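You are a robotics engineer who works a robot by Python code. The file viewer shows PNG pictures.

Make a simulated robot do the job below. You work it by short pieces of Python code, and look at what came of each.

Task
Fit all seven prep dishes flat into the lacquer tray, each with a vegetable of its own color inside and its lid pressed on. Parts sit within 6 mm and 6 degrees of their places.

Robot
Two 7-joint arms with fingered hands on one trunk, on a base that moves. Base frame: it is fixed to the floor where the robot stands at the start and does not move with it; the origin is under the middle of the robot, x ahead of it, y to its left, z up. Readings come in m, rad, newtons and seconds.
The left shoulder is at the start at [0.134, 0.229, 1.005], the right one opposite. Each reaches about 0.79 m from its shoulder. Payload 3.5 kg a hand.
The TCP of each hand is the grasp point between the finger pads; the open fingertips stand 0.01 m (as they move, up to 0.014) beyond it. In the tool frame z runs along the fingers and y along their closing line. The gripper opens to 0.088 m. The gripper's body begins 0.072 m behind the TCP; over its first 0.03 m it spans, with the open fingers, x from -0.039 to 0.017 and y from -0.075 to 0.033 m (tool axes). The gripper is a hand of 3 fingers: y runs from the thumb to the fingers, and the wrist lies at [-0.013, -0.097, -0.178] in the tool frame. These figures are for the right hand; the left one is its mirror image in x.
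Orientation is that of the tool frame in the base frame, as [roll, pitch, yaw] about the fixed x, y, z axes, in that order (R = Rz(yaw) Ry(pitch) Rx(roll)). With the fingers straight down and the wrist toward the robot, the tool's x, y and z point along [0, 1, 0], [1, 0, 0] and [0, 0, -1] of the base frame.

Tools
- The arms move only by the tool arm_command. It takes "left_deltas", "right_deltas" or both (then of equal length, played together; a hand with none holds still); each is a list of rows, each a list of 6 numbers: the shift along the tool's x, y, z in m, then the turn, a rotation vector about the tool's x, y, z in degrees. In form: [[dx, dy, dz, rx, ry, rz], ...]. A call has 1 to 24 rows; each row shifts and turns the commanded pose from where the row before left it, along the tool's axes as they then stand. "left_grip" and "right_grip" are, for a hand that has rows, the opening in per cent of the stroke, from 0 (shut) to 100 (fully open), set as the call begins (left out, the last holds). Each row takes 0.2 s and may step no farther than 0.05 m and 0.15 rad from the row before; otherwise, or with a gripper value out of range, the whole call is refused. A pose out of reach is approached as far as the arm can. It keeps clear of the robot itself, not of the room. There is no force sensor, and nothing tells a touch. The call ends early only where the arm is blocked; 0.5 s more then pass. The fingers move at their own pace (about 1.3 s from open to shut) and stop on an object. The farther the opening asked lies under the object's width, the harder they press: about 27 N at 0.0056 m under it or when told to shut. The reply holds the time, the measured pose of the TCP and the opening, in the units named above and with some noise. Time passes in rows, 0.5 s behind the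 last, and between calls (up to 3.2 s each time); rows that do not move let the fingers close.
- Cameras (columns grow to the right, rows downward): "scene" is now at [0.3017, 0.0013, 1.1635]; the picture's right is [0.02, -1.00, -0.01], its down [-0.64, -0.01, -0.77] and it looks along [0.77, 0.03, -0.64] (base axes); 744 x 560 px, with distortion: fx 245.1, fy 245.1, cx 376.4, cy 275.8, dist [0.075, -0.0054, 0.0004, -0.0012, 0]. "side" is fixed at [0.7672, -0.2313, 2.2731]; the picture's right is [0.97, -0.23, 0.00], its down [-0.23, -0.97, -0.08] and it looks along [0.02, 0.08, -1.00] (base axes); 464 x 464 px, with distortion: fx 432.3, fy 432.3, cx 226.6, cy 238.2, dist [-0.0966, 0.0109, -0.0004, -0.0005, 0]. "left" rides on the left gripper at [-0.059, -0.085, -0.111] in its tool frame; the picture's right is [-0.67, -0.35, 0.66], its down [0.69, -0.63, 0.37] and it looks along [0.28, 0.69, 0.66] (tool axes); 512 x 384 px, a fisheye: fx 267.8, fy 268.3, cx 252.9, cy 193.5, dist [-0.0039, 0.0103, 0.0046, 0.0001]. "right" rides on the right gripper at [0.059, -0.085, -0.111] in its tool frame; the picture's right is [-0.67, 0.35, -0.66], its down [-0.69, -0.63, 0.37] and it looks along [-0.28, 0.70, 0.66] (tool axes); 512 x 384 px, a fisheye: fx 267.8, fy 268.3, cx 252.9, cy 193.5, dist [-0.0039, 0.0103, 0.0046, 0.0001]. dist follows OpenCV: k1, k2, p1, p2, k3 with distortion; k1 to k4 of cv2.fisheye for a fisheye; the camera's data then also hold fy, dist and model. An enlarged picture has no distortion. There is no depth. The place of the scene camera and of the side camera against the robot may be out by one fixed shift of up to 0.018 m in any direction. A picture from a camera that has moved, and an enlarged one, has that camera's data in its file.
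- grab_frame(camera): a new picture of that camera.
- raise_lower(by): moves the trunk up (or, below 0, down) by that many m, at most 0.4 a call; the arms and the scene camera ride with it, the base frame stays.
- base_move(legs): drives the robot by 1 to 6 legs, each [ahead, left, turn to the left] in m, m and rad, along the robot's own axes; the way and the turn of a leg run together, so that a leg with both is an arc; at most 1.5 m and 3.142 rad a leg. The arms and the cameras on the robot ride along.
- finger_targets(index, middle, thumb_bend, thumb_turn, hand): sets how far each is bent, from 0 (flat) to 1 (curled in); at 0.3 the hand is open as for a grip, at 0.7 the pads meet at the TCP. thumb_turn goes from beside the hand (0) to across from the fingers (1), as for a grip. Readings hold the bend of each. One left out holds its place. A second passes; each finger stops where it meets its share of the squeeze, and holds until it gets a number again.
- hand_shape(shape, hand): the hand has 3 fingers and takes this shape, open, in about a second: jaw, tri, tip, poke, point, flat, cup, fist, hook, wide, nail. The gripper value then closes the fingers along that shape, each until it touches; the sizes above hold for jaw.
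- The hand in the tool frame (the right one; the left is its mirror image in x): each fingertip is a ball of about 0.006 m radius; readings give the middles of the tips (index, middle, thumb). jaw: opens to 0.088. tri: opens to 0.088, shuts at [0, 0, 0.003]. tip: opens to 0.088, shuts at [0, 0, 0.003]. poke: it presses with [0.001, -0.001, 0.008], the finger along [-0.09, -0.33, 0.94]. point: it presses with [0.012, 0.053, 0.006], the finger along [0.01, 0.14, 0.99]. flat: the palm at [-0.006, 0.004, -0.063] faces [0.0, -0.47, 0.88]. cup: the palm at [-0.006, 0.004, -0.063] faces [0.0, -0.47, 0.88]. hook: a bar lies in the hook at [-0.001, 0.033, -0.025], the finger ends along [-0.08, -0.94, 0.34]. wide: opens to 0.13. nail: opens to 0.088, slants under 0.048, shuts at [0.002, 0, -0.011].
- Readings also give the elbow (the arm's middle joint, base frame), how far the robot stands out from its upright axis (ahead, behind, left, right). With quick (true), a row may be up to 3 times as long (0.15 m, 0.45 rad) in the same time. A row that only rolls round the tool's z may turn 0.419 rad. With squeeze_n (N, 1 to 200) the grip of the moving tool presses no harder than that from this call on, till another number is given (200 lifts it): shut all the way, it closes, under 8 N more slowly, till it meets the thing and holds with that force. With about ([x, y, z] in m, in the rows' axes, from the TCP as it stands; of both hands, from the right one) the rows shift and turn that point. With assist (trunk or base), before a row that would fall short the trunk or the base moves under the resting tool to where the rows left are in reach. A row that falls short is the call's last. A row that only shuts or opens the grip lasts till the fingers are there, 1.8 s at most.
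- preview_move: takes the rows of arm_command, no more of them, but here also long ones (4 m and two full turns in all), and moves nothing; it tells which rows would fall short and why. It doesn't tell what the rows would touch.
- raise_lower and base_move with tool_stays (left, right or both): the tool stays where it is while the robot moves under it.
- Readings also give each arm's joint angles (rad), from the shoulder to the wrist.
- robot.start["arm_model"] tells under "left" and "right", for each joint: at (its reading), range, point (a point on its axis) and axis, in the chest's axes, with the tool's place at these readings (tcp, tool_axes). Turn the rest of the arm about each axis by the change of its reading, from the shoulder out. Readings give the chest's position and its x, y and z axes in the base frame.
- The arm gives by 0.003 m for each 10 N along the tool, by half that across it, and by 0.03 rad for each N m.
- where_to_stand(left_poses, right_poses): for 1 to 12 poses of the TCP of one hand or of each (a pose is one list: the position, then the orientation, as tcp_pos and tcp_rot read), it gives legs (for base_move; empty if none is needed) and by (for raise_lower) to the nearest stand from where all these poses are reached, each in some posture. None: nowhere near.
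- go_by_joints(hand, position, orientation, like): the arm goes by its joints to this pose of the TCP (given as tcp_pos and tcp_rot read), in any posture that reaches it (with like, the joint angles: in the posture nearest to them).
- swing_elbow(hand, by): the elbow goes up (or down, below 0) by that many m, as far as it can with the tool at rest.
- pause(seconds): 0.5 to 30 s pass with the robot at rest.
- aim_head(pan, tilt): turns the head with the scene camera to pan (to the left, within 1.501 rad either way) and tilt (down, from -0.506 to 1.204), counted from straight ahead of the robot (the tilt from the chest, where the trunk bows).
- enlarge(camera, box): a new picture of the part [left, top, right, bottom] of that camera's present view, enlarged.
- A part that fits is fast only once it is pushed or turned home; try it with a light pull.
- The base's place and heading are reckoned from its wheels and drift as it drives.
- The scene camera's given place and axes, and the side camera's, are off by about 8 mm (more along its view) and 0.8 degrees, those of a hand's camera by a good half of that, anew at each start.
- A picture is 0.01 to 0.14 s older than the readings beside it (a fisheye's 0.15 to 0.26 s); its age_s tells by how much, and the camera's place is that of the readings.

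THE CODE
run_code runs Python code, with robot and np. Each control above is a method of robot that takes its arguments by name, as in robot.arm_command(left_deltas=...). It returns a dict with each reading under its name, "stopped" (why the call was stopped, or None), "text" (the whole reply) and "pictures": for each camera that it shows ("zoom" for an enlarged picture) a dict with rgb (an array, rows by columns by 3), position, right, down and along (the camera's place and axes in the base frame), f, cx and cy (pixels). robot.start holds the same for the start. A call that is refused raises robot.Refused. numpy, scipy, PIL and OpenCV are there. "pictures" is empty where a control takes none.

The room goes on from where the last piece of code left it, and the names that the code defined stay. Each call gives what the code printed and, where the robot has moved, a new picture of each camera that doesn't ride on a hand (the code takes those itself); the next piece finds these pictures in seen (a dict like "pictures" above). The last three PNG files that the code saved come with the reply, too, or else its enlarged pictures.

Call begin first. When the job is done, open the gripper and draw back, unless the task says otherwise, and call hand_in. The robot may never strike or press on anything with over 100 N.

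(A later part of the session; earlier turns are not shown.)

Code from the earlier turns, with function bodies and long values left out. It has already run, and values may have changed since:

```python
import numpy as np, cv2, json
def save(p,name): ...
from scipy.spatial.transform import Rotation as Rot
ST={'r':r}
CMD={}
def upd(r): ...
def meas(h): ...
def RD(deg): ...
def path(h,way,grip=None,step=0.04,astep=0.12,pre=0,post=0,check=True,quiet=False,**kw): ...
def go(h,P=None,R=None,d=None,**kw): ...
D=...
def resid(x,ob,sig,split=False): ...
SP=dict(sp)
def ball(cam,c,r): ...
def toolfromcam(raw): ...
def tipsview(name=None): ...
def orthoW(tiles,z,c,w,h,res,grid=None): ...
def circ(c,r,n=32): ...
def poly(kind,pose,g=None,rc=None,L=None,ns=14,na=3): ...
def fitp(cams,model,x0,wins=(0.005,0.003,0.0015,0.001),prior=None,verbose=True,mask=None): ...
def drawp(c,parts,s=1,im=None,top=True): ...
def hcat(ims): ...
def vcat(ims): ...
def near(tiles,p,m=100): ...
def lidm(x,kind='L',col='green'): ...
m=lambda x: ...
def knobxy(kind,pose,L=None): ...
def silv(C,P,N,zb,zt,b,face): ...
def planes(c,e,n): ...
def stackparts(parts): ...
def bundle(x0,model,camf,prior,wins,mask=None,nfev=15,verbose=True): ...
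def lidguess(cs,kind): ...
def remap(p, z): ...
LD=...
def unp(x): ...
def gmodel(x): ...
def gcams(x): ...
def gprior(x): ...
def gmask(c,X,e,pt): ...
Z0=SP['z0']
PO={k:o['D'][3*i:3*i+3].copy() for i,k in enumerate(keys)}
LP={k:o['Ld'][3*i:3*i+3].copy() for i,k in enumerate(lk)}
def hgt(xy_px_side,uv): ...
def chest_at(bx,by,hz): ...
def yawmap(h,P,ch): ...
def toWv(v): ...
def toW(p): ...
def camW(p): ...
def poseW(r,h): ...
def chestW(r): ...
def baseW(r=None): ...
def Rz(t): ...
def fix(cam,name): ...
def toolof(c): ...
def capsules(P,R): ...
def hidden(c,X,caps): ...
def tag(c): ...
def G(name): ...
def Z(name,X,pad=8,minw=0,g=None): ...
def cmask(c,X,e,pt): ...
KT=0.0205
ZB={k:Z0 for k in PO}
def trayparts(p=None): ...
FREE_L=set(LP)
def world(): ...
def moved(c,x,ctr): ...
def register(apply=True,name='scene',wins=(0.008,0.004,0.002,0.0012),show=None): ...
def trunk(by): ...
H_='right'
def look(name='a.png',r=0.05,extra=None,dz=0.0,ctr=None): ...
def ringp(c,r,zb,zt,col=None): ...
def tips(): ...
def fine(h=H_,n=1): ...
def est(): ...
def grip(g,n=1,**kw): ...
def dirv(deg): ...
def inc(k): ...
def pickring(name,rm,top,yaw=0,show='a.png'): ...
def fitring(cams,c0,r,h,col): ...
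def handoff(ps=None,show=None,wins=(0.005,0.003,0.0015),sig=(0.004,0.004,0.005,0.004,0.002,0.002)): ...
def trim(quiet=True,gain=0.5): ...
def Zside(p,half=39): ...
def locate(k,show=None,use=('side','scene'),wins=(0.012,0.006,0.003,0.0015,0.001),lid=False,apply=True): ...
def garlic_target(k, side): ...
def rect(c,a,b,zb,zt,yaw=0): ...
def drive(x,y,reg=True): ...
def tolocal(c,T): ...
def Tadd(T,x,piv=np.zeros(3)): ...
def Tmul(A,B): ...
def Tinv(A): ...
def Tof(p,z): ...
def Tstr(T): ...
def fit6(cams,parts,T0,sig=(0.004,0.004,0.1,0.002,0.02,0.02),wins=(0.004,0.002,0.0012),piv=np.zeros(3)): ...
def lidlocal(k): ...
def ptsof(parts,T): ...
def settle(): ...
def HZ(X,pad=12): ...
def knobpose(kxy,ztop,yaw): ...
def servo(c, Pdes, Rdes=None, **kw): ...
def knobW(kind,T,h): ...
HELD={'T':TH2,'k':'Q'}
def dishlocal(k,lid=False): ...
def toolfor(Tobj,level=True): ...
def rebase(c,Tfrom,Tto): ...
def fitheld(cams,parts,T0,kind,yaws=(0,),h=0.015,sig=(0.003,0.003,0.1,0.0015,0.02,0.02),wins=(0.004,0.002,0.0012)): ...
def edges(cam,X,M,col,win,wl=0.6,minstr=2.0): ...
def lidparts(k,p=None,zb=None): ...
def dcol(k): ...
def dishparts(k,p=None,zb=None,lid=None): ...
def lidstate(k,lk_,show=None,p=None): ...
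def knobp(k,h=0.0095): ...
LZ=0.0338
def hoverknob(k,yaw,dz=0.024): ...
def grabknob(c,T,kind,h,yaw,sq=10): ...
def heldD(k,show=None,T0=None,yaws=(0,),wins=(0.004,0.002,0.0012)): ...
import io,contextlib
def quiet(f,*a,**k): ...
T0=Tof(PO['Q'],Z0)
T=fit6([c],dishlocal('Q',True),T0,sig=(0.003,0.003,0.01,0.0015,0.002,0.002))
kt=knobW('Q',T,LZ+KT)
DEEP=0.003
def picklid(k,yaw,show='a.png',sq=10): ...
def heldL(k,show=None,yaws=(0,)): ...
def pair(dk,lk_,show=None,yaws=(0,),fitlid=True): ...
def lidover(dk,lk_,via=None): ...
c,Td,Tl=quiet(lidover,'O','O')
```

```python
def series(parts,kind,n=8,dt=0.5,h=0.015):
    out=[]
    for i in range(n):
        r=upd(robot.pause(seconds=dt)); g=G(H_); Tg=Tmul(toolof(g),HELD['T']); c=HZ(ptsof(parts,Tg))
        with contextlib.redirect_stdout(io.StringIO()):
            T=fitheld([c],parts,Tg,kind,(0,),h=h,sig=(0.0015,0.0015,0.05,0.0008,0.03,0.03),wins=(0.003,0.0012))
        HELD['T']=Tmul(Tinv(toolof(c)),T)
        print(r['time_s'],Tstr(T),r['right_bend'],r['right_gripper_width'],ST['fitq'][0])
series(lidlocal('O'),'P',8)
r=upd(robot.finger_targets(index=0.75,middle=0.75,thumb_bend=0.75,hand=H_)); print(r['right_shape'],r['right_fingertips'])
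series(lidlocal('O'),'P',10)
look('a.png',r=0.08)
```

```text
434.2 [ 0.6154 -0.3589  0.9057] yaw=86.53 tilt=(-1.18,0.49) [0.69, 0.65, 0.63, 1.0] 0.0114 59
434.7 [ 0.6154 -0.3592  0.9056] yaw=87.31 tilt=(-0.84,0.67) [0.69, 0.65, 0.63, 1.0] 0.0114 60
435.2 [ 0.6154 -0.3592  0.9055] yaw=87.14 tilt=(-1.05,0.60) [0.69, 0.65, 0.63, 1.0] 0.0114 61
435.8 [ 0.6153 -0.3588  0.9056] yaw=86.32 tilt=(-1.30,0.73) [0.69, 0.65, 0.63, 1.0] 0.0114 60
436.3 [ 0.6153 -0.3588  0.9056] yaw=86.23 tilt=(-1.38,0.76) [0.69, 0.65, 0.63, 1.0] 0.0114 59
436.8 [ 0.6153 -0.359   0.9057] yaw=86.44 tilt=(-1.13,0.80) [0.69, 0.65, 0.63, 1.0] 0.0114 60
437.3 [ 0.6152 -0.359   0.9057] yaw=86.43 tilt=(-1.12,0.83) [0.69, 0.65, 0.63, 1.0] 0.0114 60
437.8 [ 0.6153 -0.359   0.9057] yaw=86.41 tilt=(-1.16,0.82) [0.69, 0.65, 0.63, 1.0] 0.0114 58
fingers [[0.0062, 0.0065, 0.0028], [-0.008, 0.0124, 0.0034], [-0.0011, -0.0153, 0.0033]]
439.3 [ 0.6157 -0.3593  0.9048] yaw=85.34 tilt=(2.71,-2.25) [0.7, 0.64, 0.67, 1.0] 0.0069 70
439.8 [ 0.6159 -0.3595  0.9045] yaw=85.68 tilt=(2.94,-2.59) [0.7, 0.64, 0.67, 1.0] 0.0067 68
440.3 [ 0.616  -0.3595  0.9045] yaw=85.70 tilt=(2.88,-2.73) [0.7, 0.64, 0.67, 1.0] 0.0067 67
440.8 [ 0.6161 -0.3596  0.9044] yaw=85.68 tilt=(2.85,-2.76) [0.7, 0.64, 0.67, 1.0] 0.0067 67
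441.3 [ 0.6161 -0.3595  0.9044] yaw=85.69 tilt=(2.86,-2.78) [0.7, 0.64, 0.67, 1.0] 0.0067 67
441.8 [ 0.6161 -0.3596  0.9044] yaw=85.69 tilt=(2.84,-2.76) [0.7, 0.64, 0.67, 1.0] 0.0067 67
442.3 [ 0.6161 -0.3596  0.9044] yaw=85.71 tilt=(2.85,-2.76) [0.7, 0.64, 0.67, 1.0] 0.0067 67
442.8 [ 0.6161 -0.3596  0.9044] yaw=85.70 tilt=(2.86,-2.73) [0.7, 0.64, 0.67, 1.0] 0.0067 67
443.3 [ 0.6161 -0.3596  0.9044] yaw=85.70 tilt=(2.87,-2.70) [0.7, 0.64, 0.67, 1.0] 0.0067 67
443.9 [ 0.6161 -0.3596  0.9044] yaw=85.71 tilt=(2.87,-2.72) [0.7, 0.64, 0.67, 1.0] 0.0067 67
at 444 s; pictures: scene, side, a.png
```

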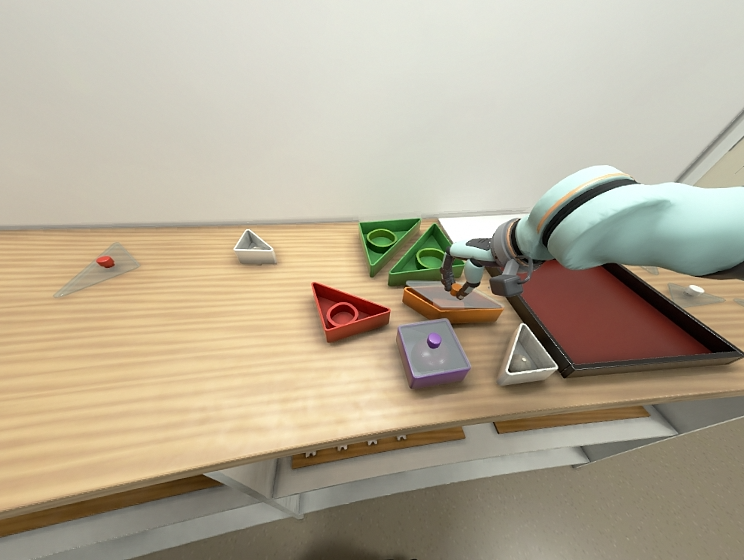

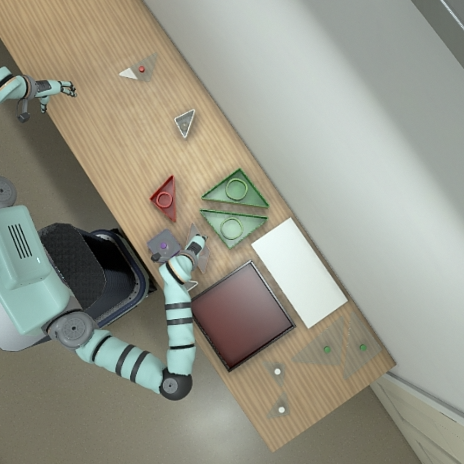

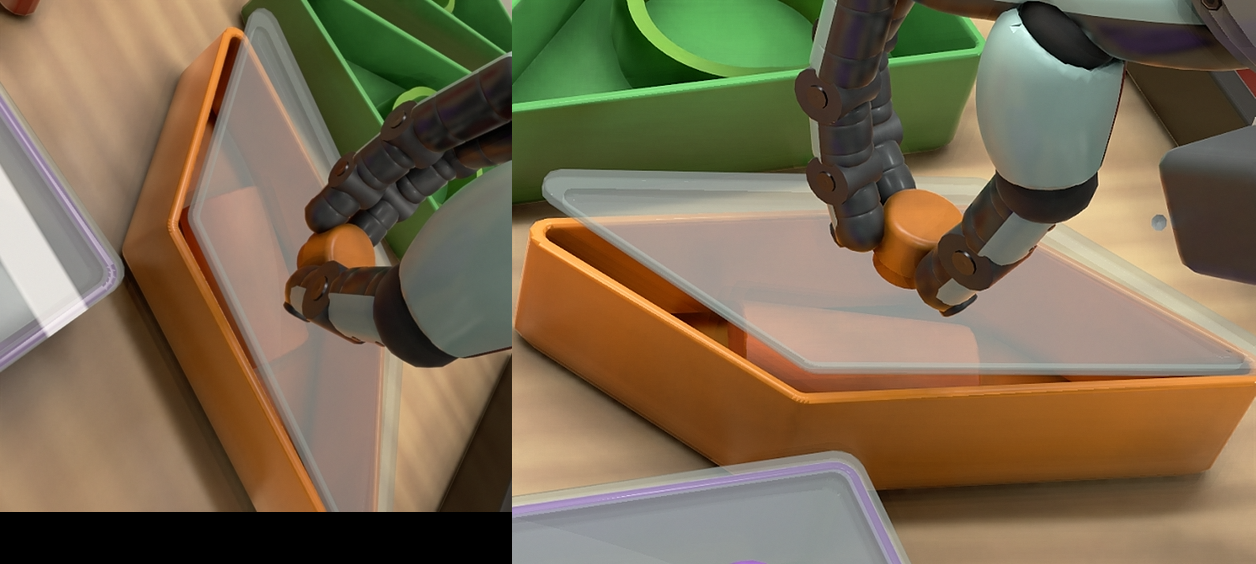

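```python
c,Td,Tl=quiet(pair,'O','O')
for i in range(2):
    Tt=toolfor((Td[0]+[0,0,SP['H']+0.007],Td[1])); servo(c,Tt[0],Tt[1],step=0.005,astep=0.04); settle()
    c,Td,Tl=quiet(pair,'O','O','a.png')
```

```text
dish [ 0.6156 -0.359   0.8633] yaw=86.23 tilt=(0.02,-0.01) n 65 54 
 predicted [-0.0005 -0.0006  0.0411] yaw=-0.52 tilt=(-2.52,-3.03) 
 lid in dish [-0.0005 -0.0004  0.0414] yaw=-0.42 tilt=(-2.20,-3.29) n=134 med=0.10
right t=444.7 P=[ 0.6187 -0.3557  0.9213] yaw=20.1 tilt=3.8 err=[ 1.4 -1.2 -0.1] w=0.0067 q=[ 1.63  1.43 -1.21  2.17  1.64 -1.33  1.23] elb=[ 0.38 -0.63  1.12]
dish [ 0.6164 -0.3599  0.8642] yaw=86.39 tilt=(-0.01,0.00) n 67 55 
 predicted [-0.0004  0.0003  0.0414] yaw=-0.50 tilt=(-0.53,0.05) 
 lid in dish [0.0003 0.0004 0.0415] yaw=1.22 tilt=(-0.06,-2.11) n=134 med=0.11
right t=445.8 P=[ 0.618 -0.355  0.92 ] yaw=19.3 tilt=6.2 err=[ 0.2 -0.6 -1.2] w=0.0067 q=[ 1.66  1.41 -1.23  2.16  1.66 -1.39  1.27] elb=[ 0.39 -0.63  1.12]
dish [ 0.6165 -0.3589  0.8637] yaw=86.29 tilt=(0.01,-0.01) n 66 53 
 predicted [-0.0005  0.0001  0.0413] yaw=0.44 tilt=(0.23,0.11) 
 lid in dish [-0.0006 -0.0001  0.0411] yaw=0.61 tilt=(0.21,-0.09) n=129 med=0.13
at 446 s; pictures: scene, side, a.png
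```

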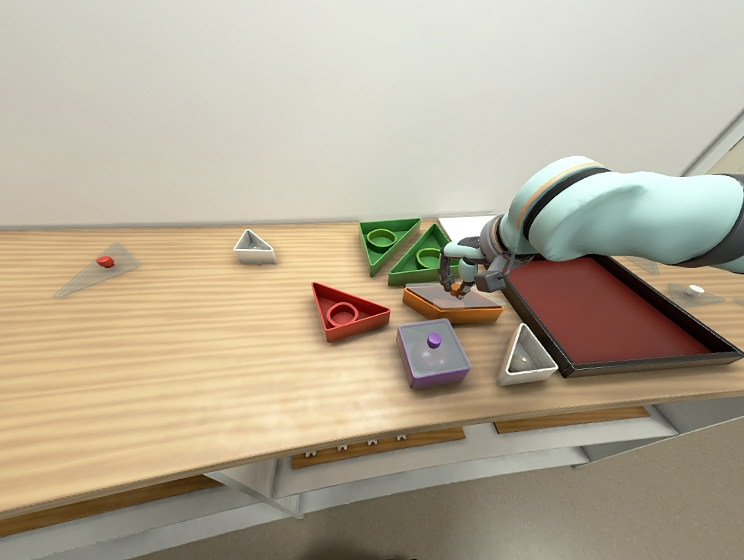

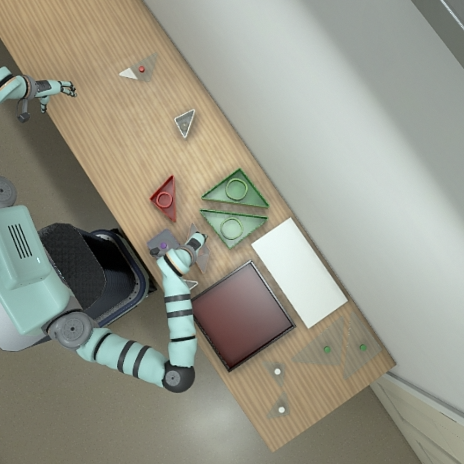

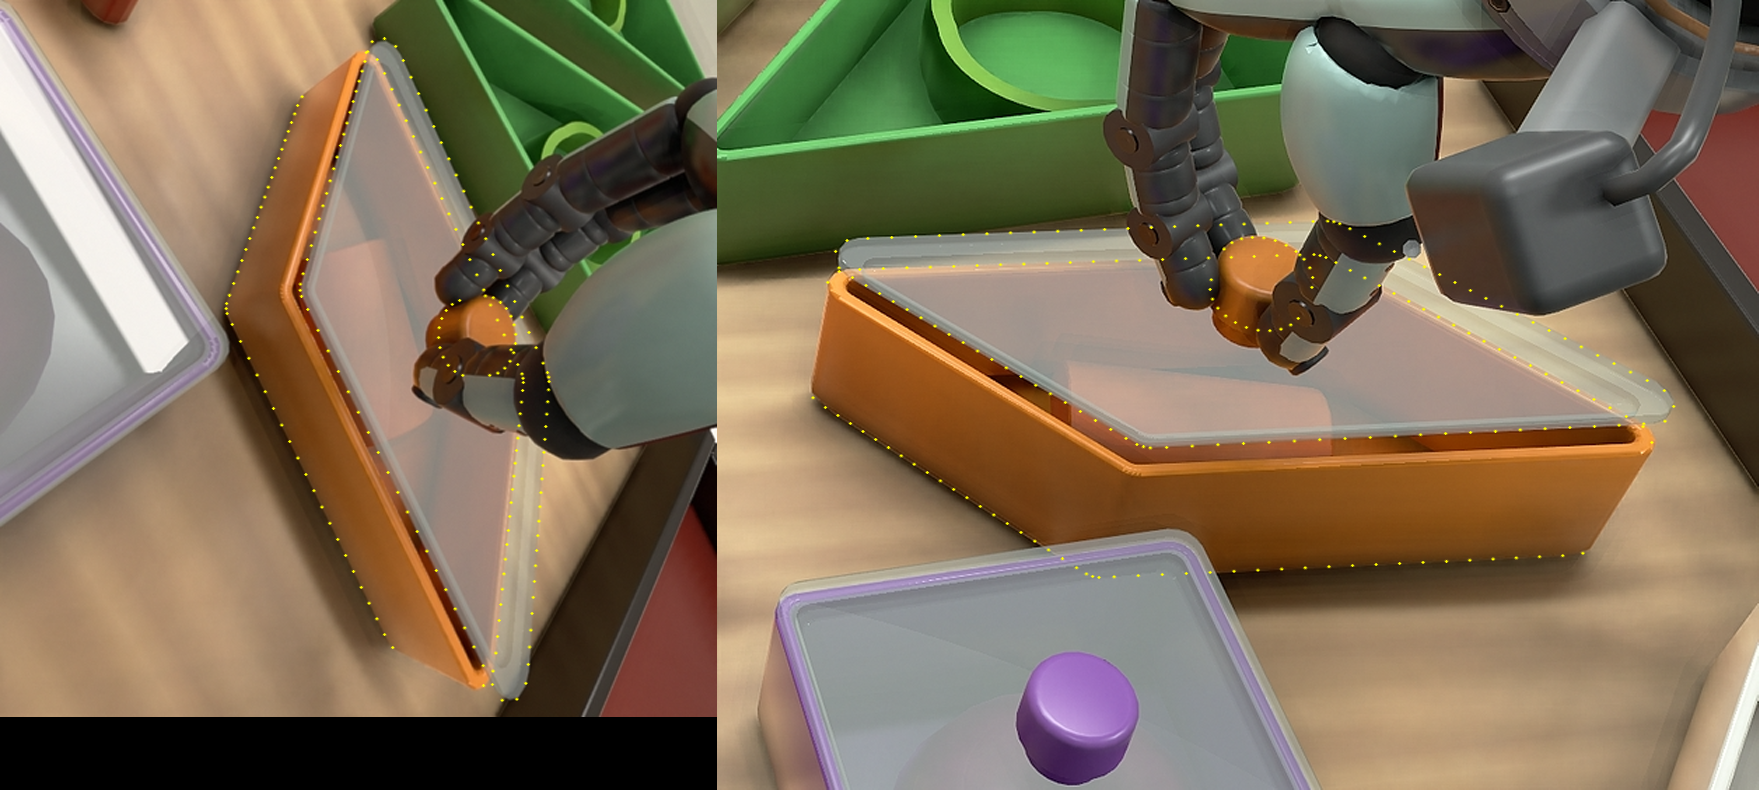

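```python
def presslid(dk,lk_,c,Td,over=0.005,show='a.png'):
    Tt=toolfor((Td[0]+[0,0,LZ+0.003],Td[1])); servo(c,Tt[0],Tt[1],step=0.003,quiet=True)
    go(H_,d=[0,0,-0.003-over],step=0.0015,post=2,check=False)
    Hl=HELD['T']; HELD['T']=Tmul(Hl,(np.array([0,0,-LZ]),np.eye(3)))
    go(H_,d=[0,0,over+0.008],step=0.002); settle()
    c,T,T2=heldD(dk,show)
    print('dish lifted by %.1f / %.1f mm'%((T[0][2]-Z0)*1000,(T2[0][2]-Z0)*1000))
    return c,T,T2
c,T,T2=quiet(presslid,'O','O',c,Td)
look('b.png',r=0.09,dz=-0.02)
```

```text
right t=448.8 P=[ 0.6179 -0.3538  0.9135] yaw=18.2 tilt=6.1 err=[ 0.3 -0.   4.6] w=0.0058 q=[ 1.64  1.39 -1.24  2.16  1.62 -1.39  1.3 ] elb=[ 0.39 -0.62  1.11]
right t=450.5 P=[ 0.6184 -0.3534  0.9214] yaw=18.2 tilt=6.1 err=[ 0.8  0.4 -0.5] w=0.006 q=[ 1.66  1.4  -1.23  2.16  1.66 -1.41  1.3 ] elb=[ 0.39 -0.62  1.12]
held [ 0.6152 -0.3591  0.8637] yaw=86.42 tilt=(-0.38,-0.70) 
head [ 0.616  -0.3576  0.8653] yaw=87.02 tilt=(0.29,-0.58) knob in tool [-0.0049 -0.0028  0.0087] [[0.0069, 0.0049, 0.0023], [-0.0075, 0.0132, 0.0037], [-0.0013, -0.0136, 0.0027]]
dish lifted by 0.3 / 1.9 mm
at 451 s; pictures: scene, side, a.png, b.png
```

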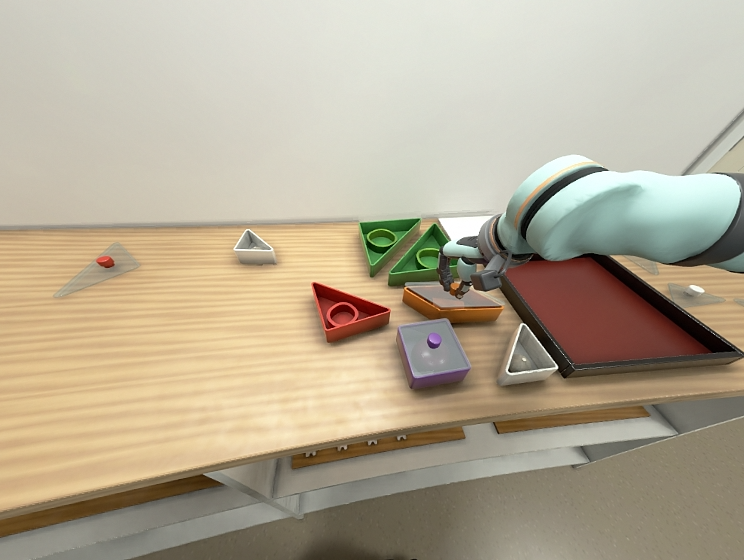

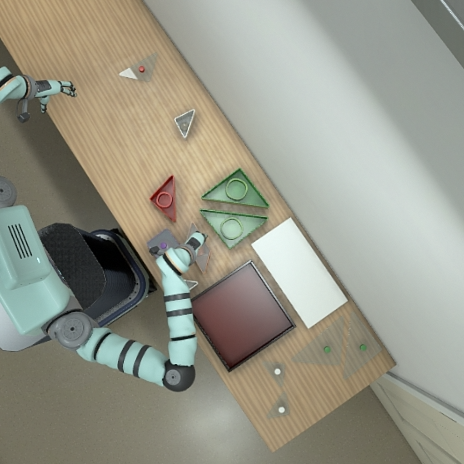

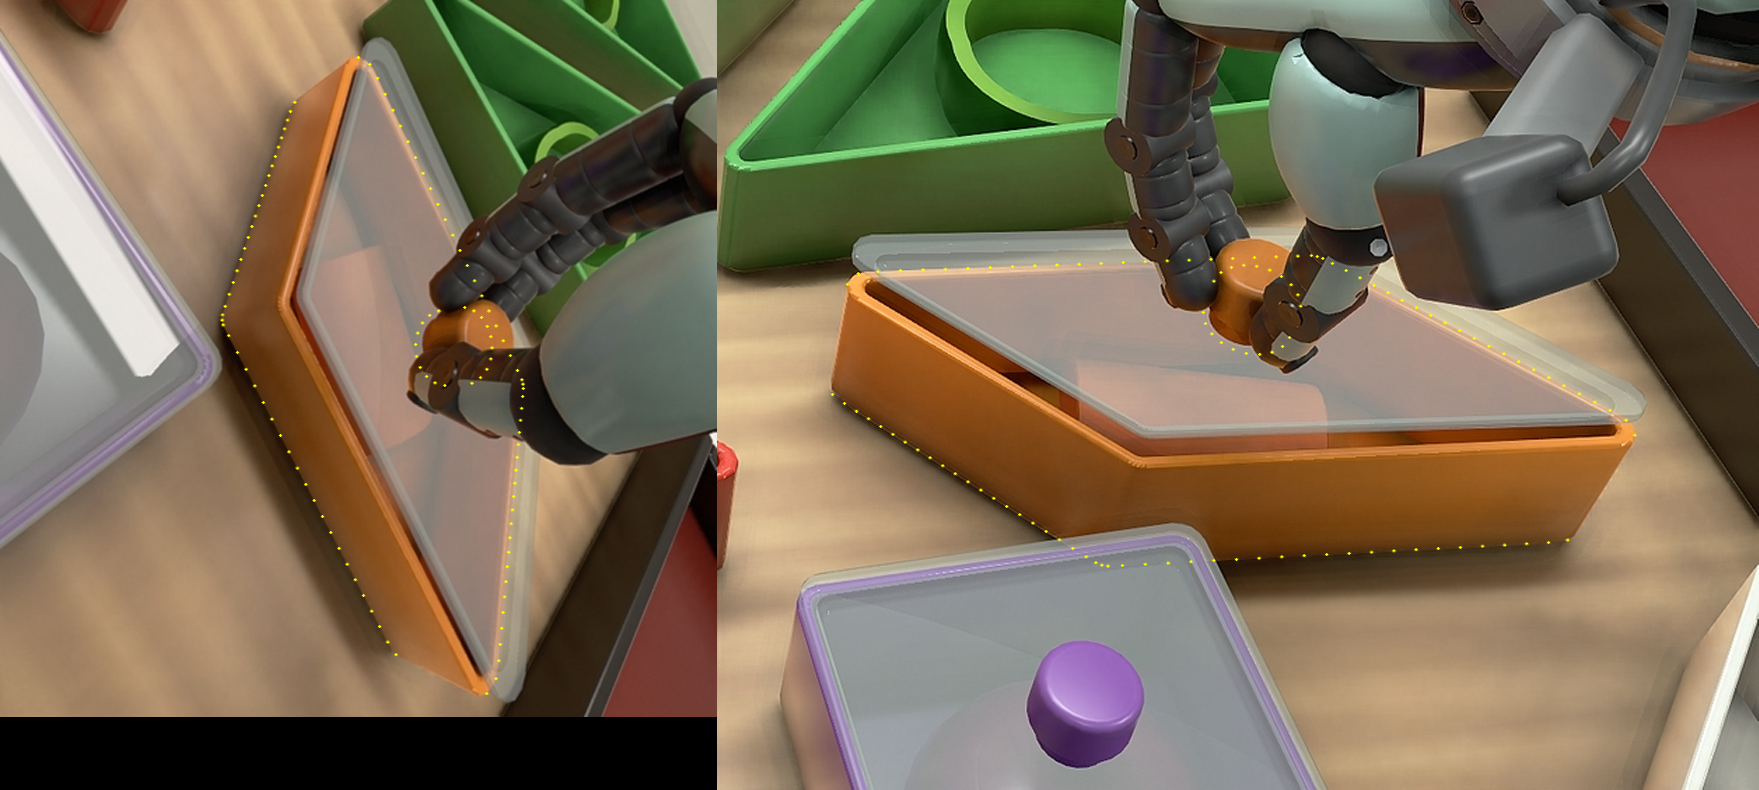

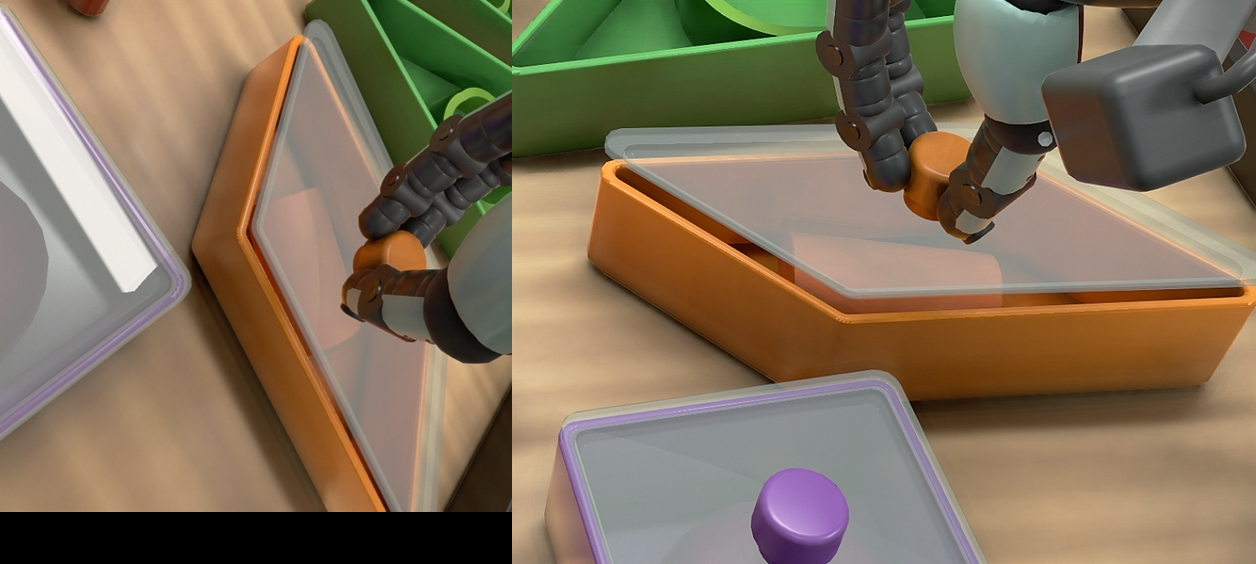

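```python
g=G(H_); HELD['T']=Tmul(Tinv(toolof(g)),(np.r_[T[0][:2],Z0+LZ+0.008],Rz(PO['O'][2])))
c,Td,Tl=quiet(pair,'O','O')
Tt=toolfor((Td[0]+[0,0,SP['H']+0.007],Td[1])); servo(c,Tt[0],Tt[1],step=0.005,astep=0.04); settle()
c,Td,Tl=quiet(pair,'O','O')
Tt=toolfor((Td[0]+[0,0,LZ+0.001],Td[1])); servo(c,Tt[0],Tt[1],step=0.003); settle()
look('a.png',r=0.09,dz=-0.02)
go(H_,d=[0,0,-0.009],step=0.0015,post=3,check=False); settle()
look('b.png',r=0.09,dz=-0.02); print(ST['r']['right_fingertips'])
```

```text
dish [ 0.6153 -0.3591  0.8633] yaw=86.44 tilt=(-0.02,0.00) n 66 55 
 predicted [0.     0.     0.0418] yaw=-0.13 tilt=(0.00,-0.02) 
 lid in dish [0.0012 0.0007 0.0423] yaw=0.40 tilt=(-0.06,-1.16) n=132 med=0.12
right t=451.5 P=[ 0.6192 -0.3563  0.9218] yaw=18.1 tilt=7.0 err=[ 0.8 -1.5  0.8] w=0.0062 q=[ 1.67  1.39 -1.23  2.16  1.65 -1.43  1.31] elb=[ 0.39 -0.62  1.12]
dish [ 0.6166 -0.359   0.8637] yaw=86.44 tilt=(-0.01,-0.00) n 66 55 
 predicted [-0.0001 -0.0003  0.042 ] yaw=0.47 tilt=(-0.51,-0.20) 
 lid in dish [-0.0001 -0.0004  0.0418] yaw=0.38 tilt=(-0.34,-0.23) n=132 med=0.11
right t=452.9 P=[ 0.6193 -0.3547  0.9138] yaw=17.6 tilt=7.1 err=[ 1.2 -0.1 -0.1] w=0.0062 q=[ 1.66  1.38 -1.24  2.15  1.64 -1.43  1.32] elb=[ 0.39 -0.62  1.12]
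right t=455.7 P=[ 0.618  -0.3553  0.9105] yaw=17.6 tilt=7.1 err=[-0.1 -0.7  5.6] w=0.0036 q=[ 1.65  1.38 -1.24  2.16  1.62 -1.42  1.33] elb=[ 0.39 -0.62  1.11]
[[0.0066, 0.003, 0.0003], [-0.0091, 0.0129, 0.0025], [-0.0017, -0.0134, 0.0041]]
at 456 s; pictures: scene, side, a.png, b.png
```

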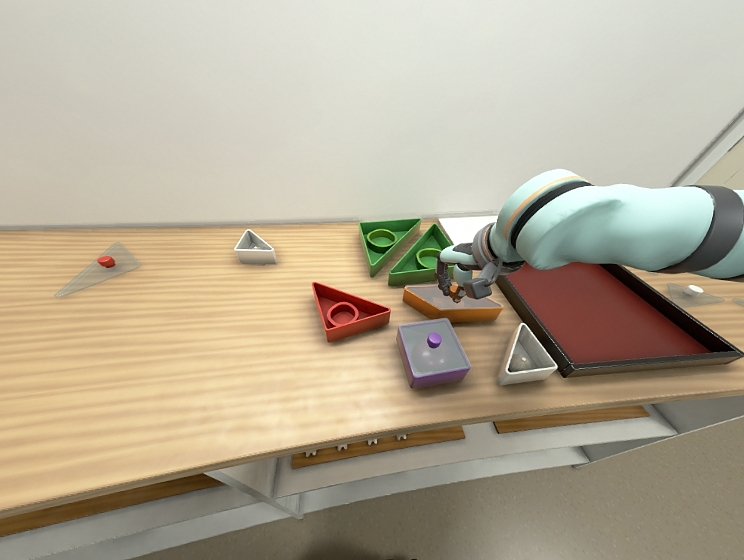

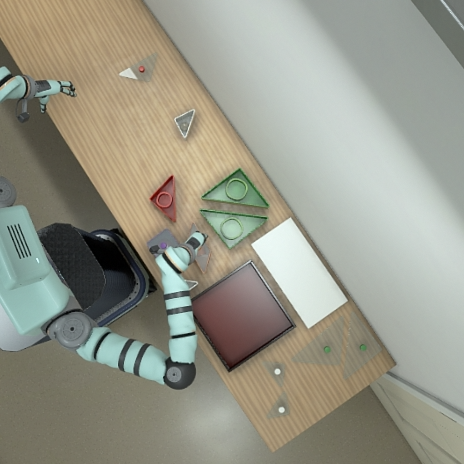

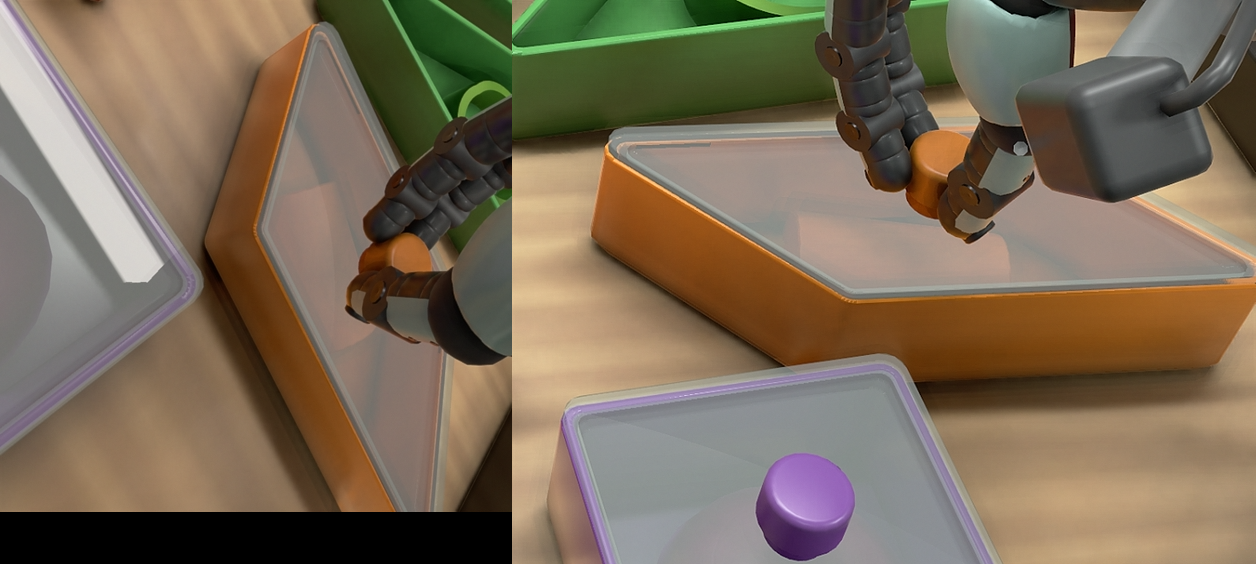

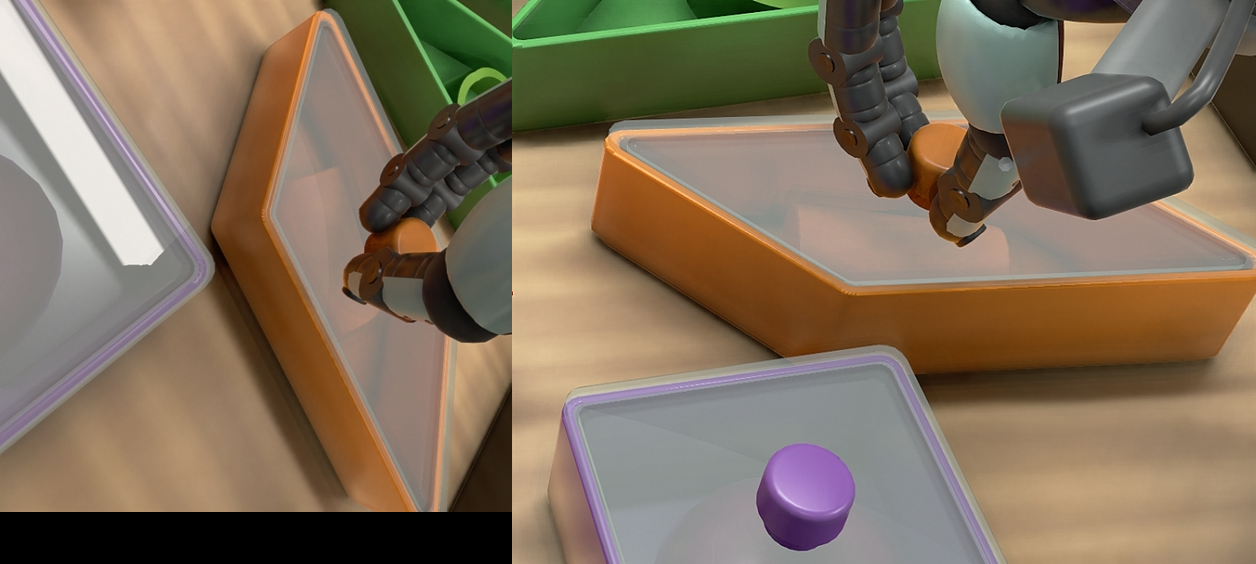

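```python
go(H_,d=[0,0,0.016],step=0.002); settle()
g=G(H_); T0=Tof(PO['O'],Z0+0.010)
c,T,T2=quiet(heldD,'O','a.png',T0,wins=(0.006,0.003,0.0012)); print((T[0][2]-Z0)*1000,(T2[0][2]-Z0)*1000)
```

```text
right t=458.2 P=[ 0.6166 -0.3549  0.9199] yaw=17.7 tilt=7.3 err=[-1.4 -0.3 -1. ] w=0.0026 q=[ 1.67  1.39 -1.23  2.16  1.66 -1.44  1.32] elb=[ 0.39 -0.62  1.12]
held [ 0.6157 -0.3614  0.8688] yaw=86.74 tilt=(-4.24,1.52) 
head [ 0.6145 -0.36    0.868 ] yaw=85.99 tilt=(-3.02,1.51) knob in tool [-0.0038 -0.0018  0.0023] [[0.0057, 0.0024, -0.0001], [-0.0088, 0.0137, 0.0042], [-0.0025, -0.0134, 0.0033]]
5.3918094200080535 4.606649719463229
at 459 s; pictures: scene, side, a.png
```

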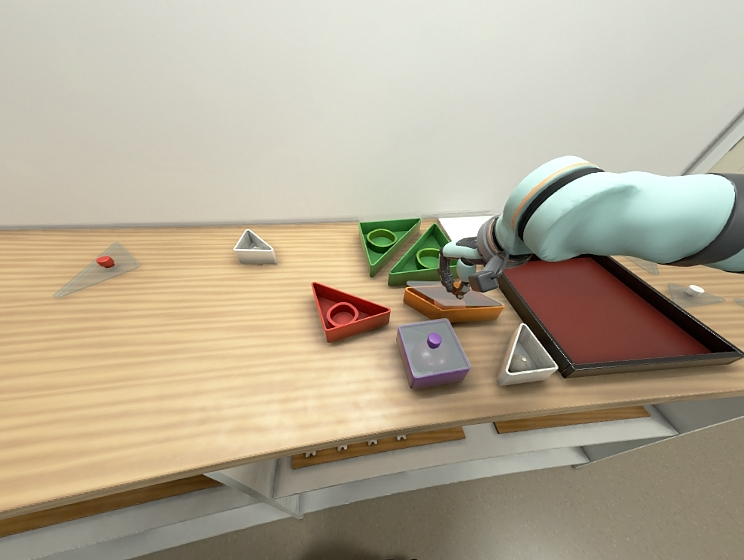

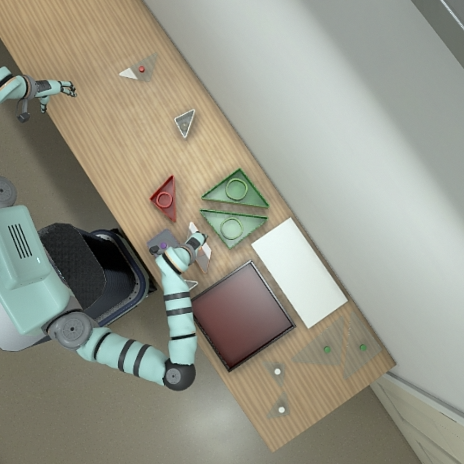

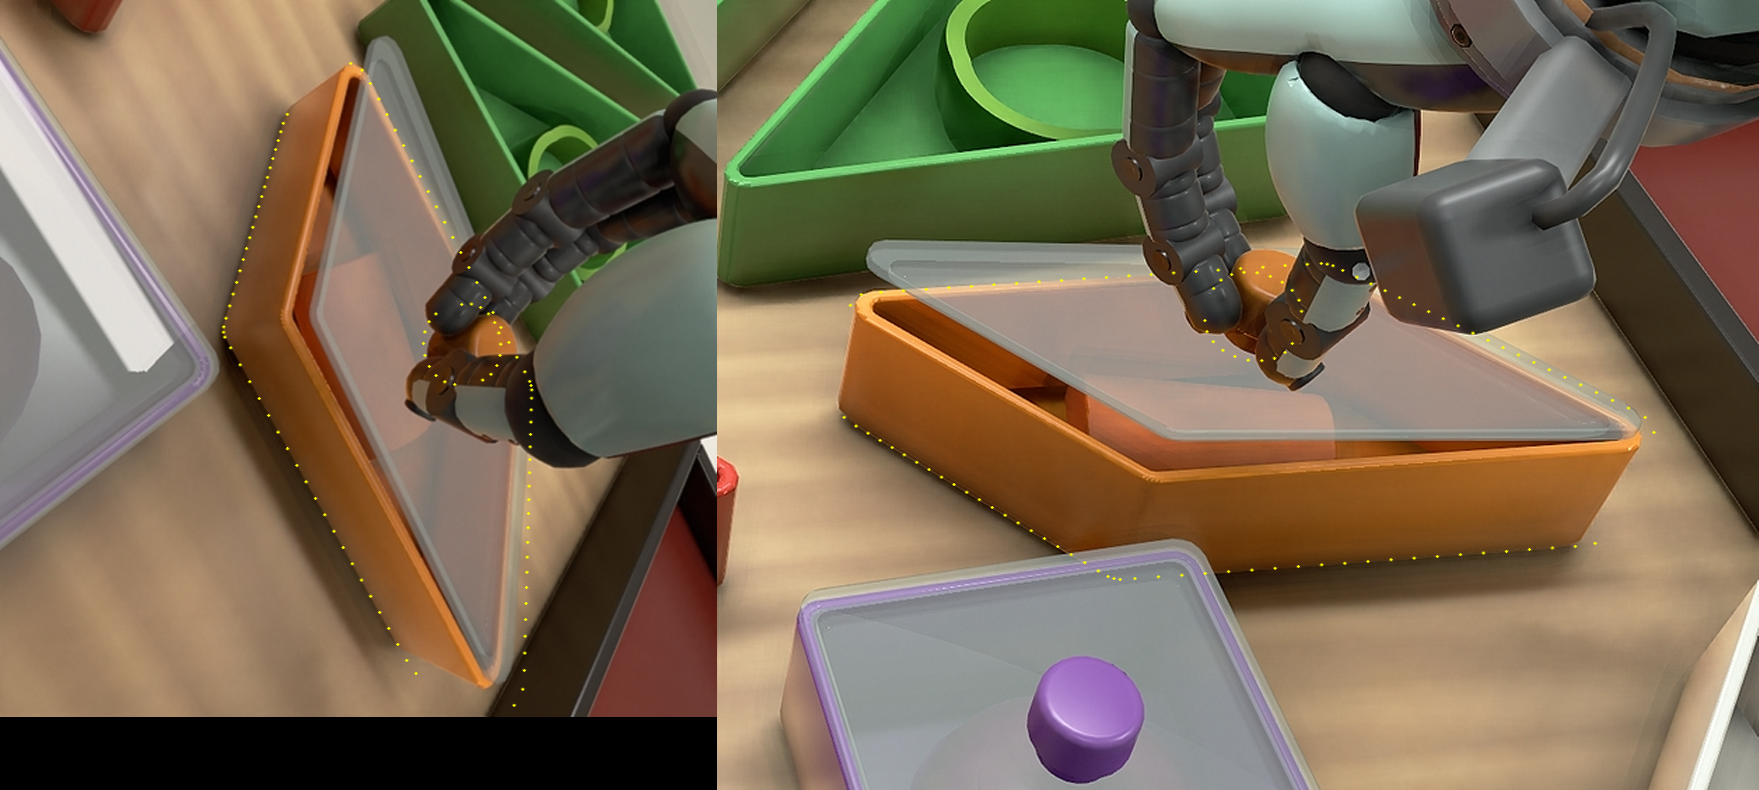

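```python
g=G(H_); 
Tg=Tadd((np.r_[PO['O'][:2],Z0+LZ+0.007],Rz(PO['O'][2])),[0,0,np.radians(-1),0,np.radians(4),np.radians(-2)])
HELD['T']=Tmul(Tinv(toolof(g)),Tg)
c,Td,Tl=quiet(pair,'O','O','a.png',(-3,0,3)); c,Td,Tl=quiet(pair,'O','O','a.png')
```

```text
dish [ 0.6182 -0.3605  0.8628] yaw=86.84 tilt=(-0.07,0.03) n 64 54 
 predicted [0.0024 0.0018 0.0414] yaw=-1.46 tilt=(-1.83,-4.16) 
 lid in dish [0.0005 0.0012 0.0432] yaw=2.56 tilt=(3.38,-6.52) n=120 med=0.12
dish [ 0.6181 -0.3605  0.8628] yaw=86.84 tilt=(-0.07,0.03) n 64 54 
 predicted [0.0005 0.0012 0.0432] yaw=2.57 tilt=(3.38,-6.52) 
 lid in dish [0.0006 0.0014 0.0434] yaw=2.62 tilt=(3.51,-6.61) n=119 med=0.11
at 459 s; pictures: a.png
```

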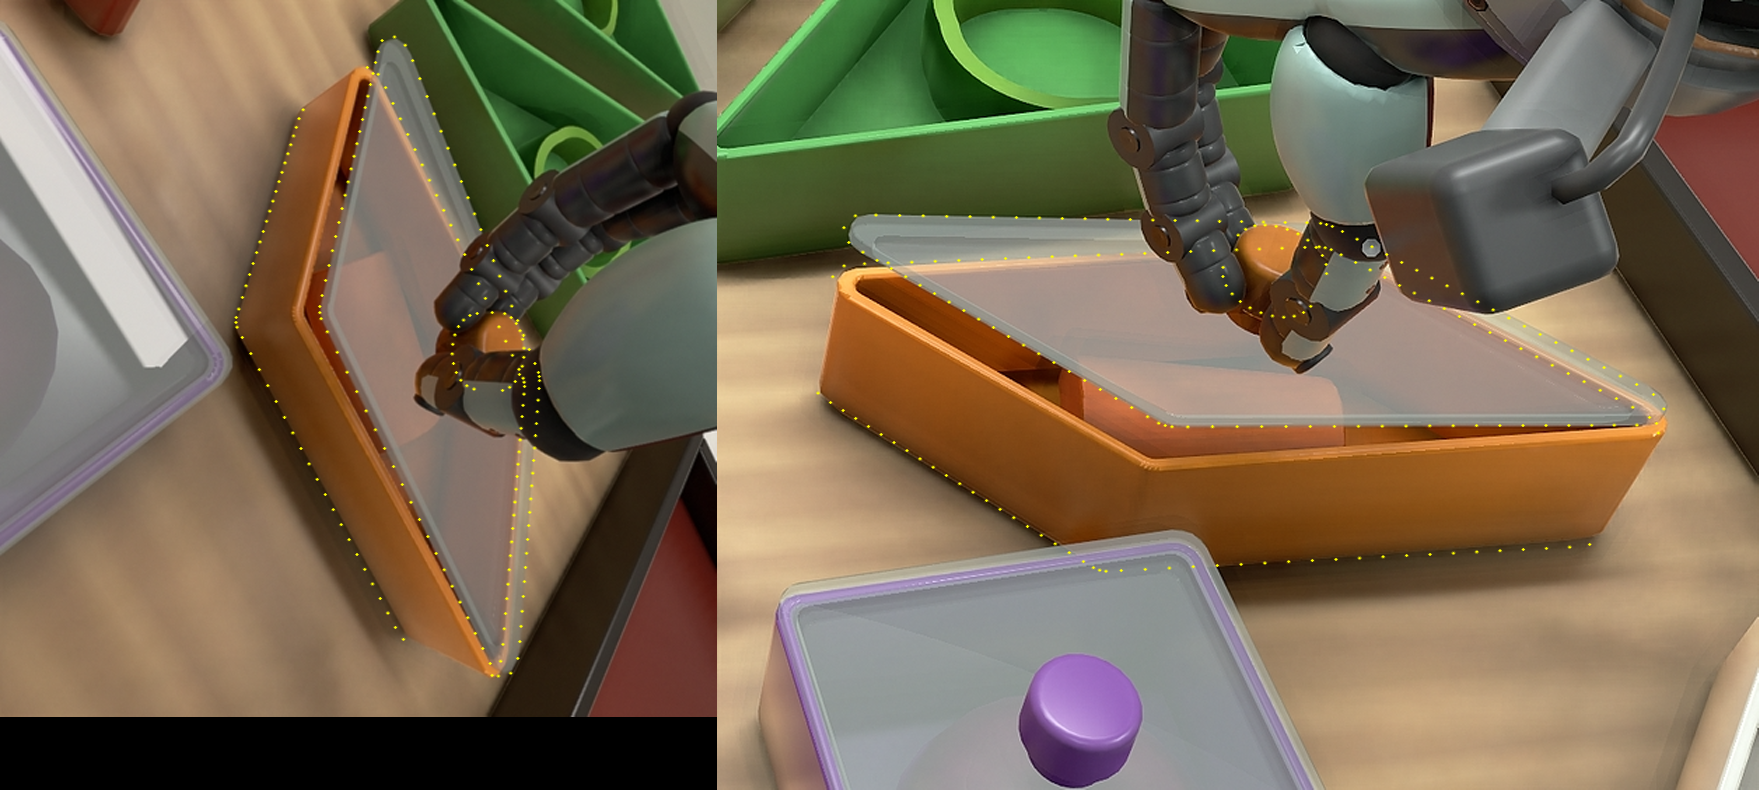

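```python
Tt=Tmul(toolof(c),(np.zeros(3),np.eye(3)))
dP=(Td[0]+[0,0,LZ+0.0005])-Tl[0]
P,R=toolof(c); Rn=Rz(np.radians(-2.0))@Rot.from_rotvec(0.4*Rot.from_matrix(Td[1]@Tl[1].T).as_rotvec()*[1,1,0]).as_matrix()
servo(c,Tl[0]+dP+Rn@(P-Tl[0]),Rn@R,step=0.002,astep=0.02); settle()
look('a.png',r=0.09,dz=-0.02)
grip(38,4,squeeze_n=10); go(H_,d=[0,0,0.04],step=0.008); go(H_,CMD[H_][0]+[-0.03,-0.10,0.0],50); settle()
def checklid(k,show='b.png'):
    Td0=Tof(PO[k],ZB[k]); X=ptsof(dishlocal(k,True),Td0)
    zs=Zside(np.r_[PO[k][:2],0.9],39); c2=Z('scene',X,12,70); s=(0.004,0.004,0.03,0.0005,0.001,0.001); dp=dishlocal(k,False)
    Ts=fit6([zs],dp,Td0,s); ns=ST['fitq'][0]; Td2=fit6([c2],dp,Ts,s)
    cams=[c2,rebase(zs,Ts,Td2)]; K0=(knobW(D[k][0],Td2,LZ+KT),np.eye(3))
    Tk=fit6(cams,knobp(k),K0,(0.003,0.003,0.001,0.003,0.001,0.001),(0.003,0.002,0.001))
    print('dish side',Tstr(Ts),ns,'head',Tstr(Td2),'\nknob off (mm)',((Tk[0]-K0[0])*1000).round(1),'n=%d med=%.2f'%ST['fitq'])
    if show: save(hcat([cv2.resize(q['rgb'],None,fx=1.4,fy=1.4,interpolation=cv2.INTER_CUBIC) for q in cams]),show)
    PO[k]=np.r_[(Ts[0][:2]+Td2[0][:2])/2,np.arctan2(Ts[1][1,0]+Td2[1][1,0],Ts[1][0,0]+Td2[1][0,0])]
    return Tk[0]-K0[0]
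quiet(checklid,'O'); quiet(checklid,'Q',None)
```

```text
right t=460.1 P=[ 0.6182 -0.3535  0.9117] yaw=15.4 tilt=9.7 err=[-1.2  1.2  0.2] w=0.0018 q=[ 1.68  1.35 -1.27  2.17  1.61 -1.51  1.41] elb=[ 0.4  -0.62  1.11]
grip 38 w 0.0329 tips [[0.0075, 0.0232, 0.0026], [-0.0072, 0.0235, 0.0027], [0.0006, -0.0234, 0.0031]]
right t=464.1 P=[ 0.6176 -0.3547  0.9503] yaw=15.3 tilt=9.7 err=[-1.8  0.  -1.2] w=0.0338 q=[ 1.77  1.37 -1.24  2.15  1.74 -1.57  1.39] elb=[ 0.4  -0.62  1.14]
right t=465.7 P=[ 0.5889 -0.4554  0.9502] yaw=50.3 tilt=0.5 err=[-0.5 -0.7 -1.3] w=0.0338 q=[ 1.41  1.79 -1.06  2.    2.34 -1.06 -0.09] elb=[ 0.28 -0.67  1.14]
dish side [ 0.6215 -0.3567  0.8634] yaw=86.57 tilt=(0.00,0.00) 8 head [ 0.6266 -0.3571  0.8626] yaw=86.45 tilt=(0.01,0.00) 
knob off (mm) [ 0.8 -0.8  0.7] n=21 med=0.05
dish side [ 0.5305 -0.2934  0.8633] yaw=2.67 tilt=(-0.00,0.01) 75 head [ 0.5303 -0.2938  0.8633] yaw=2.63 tilt=(-0.00,0.01) 
knob off (mm) [ 0.5 -0.2  0.1] n=33 med=0.03
at 466 s; pictures: scene, side, a.png, b.png
```

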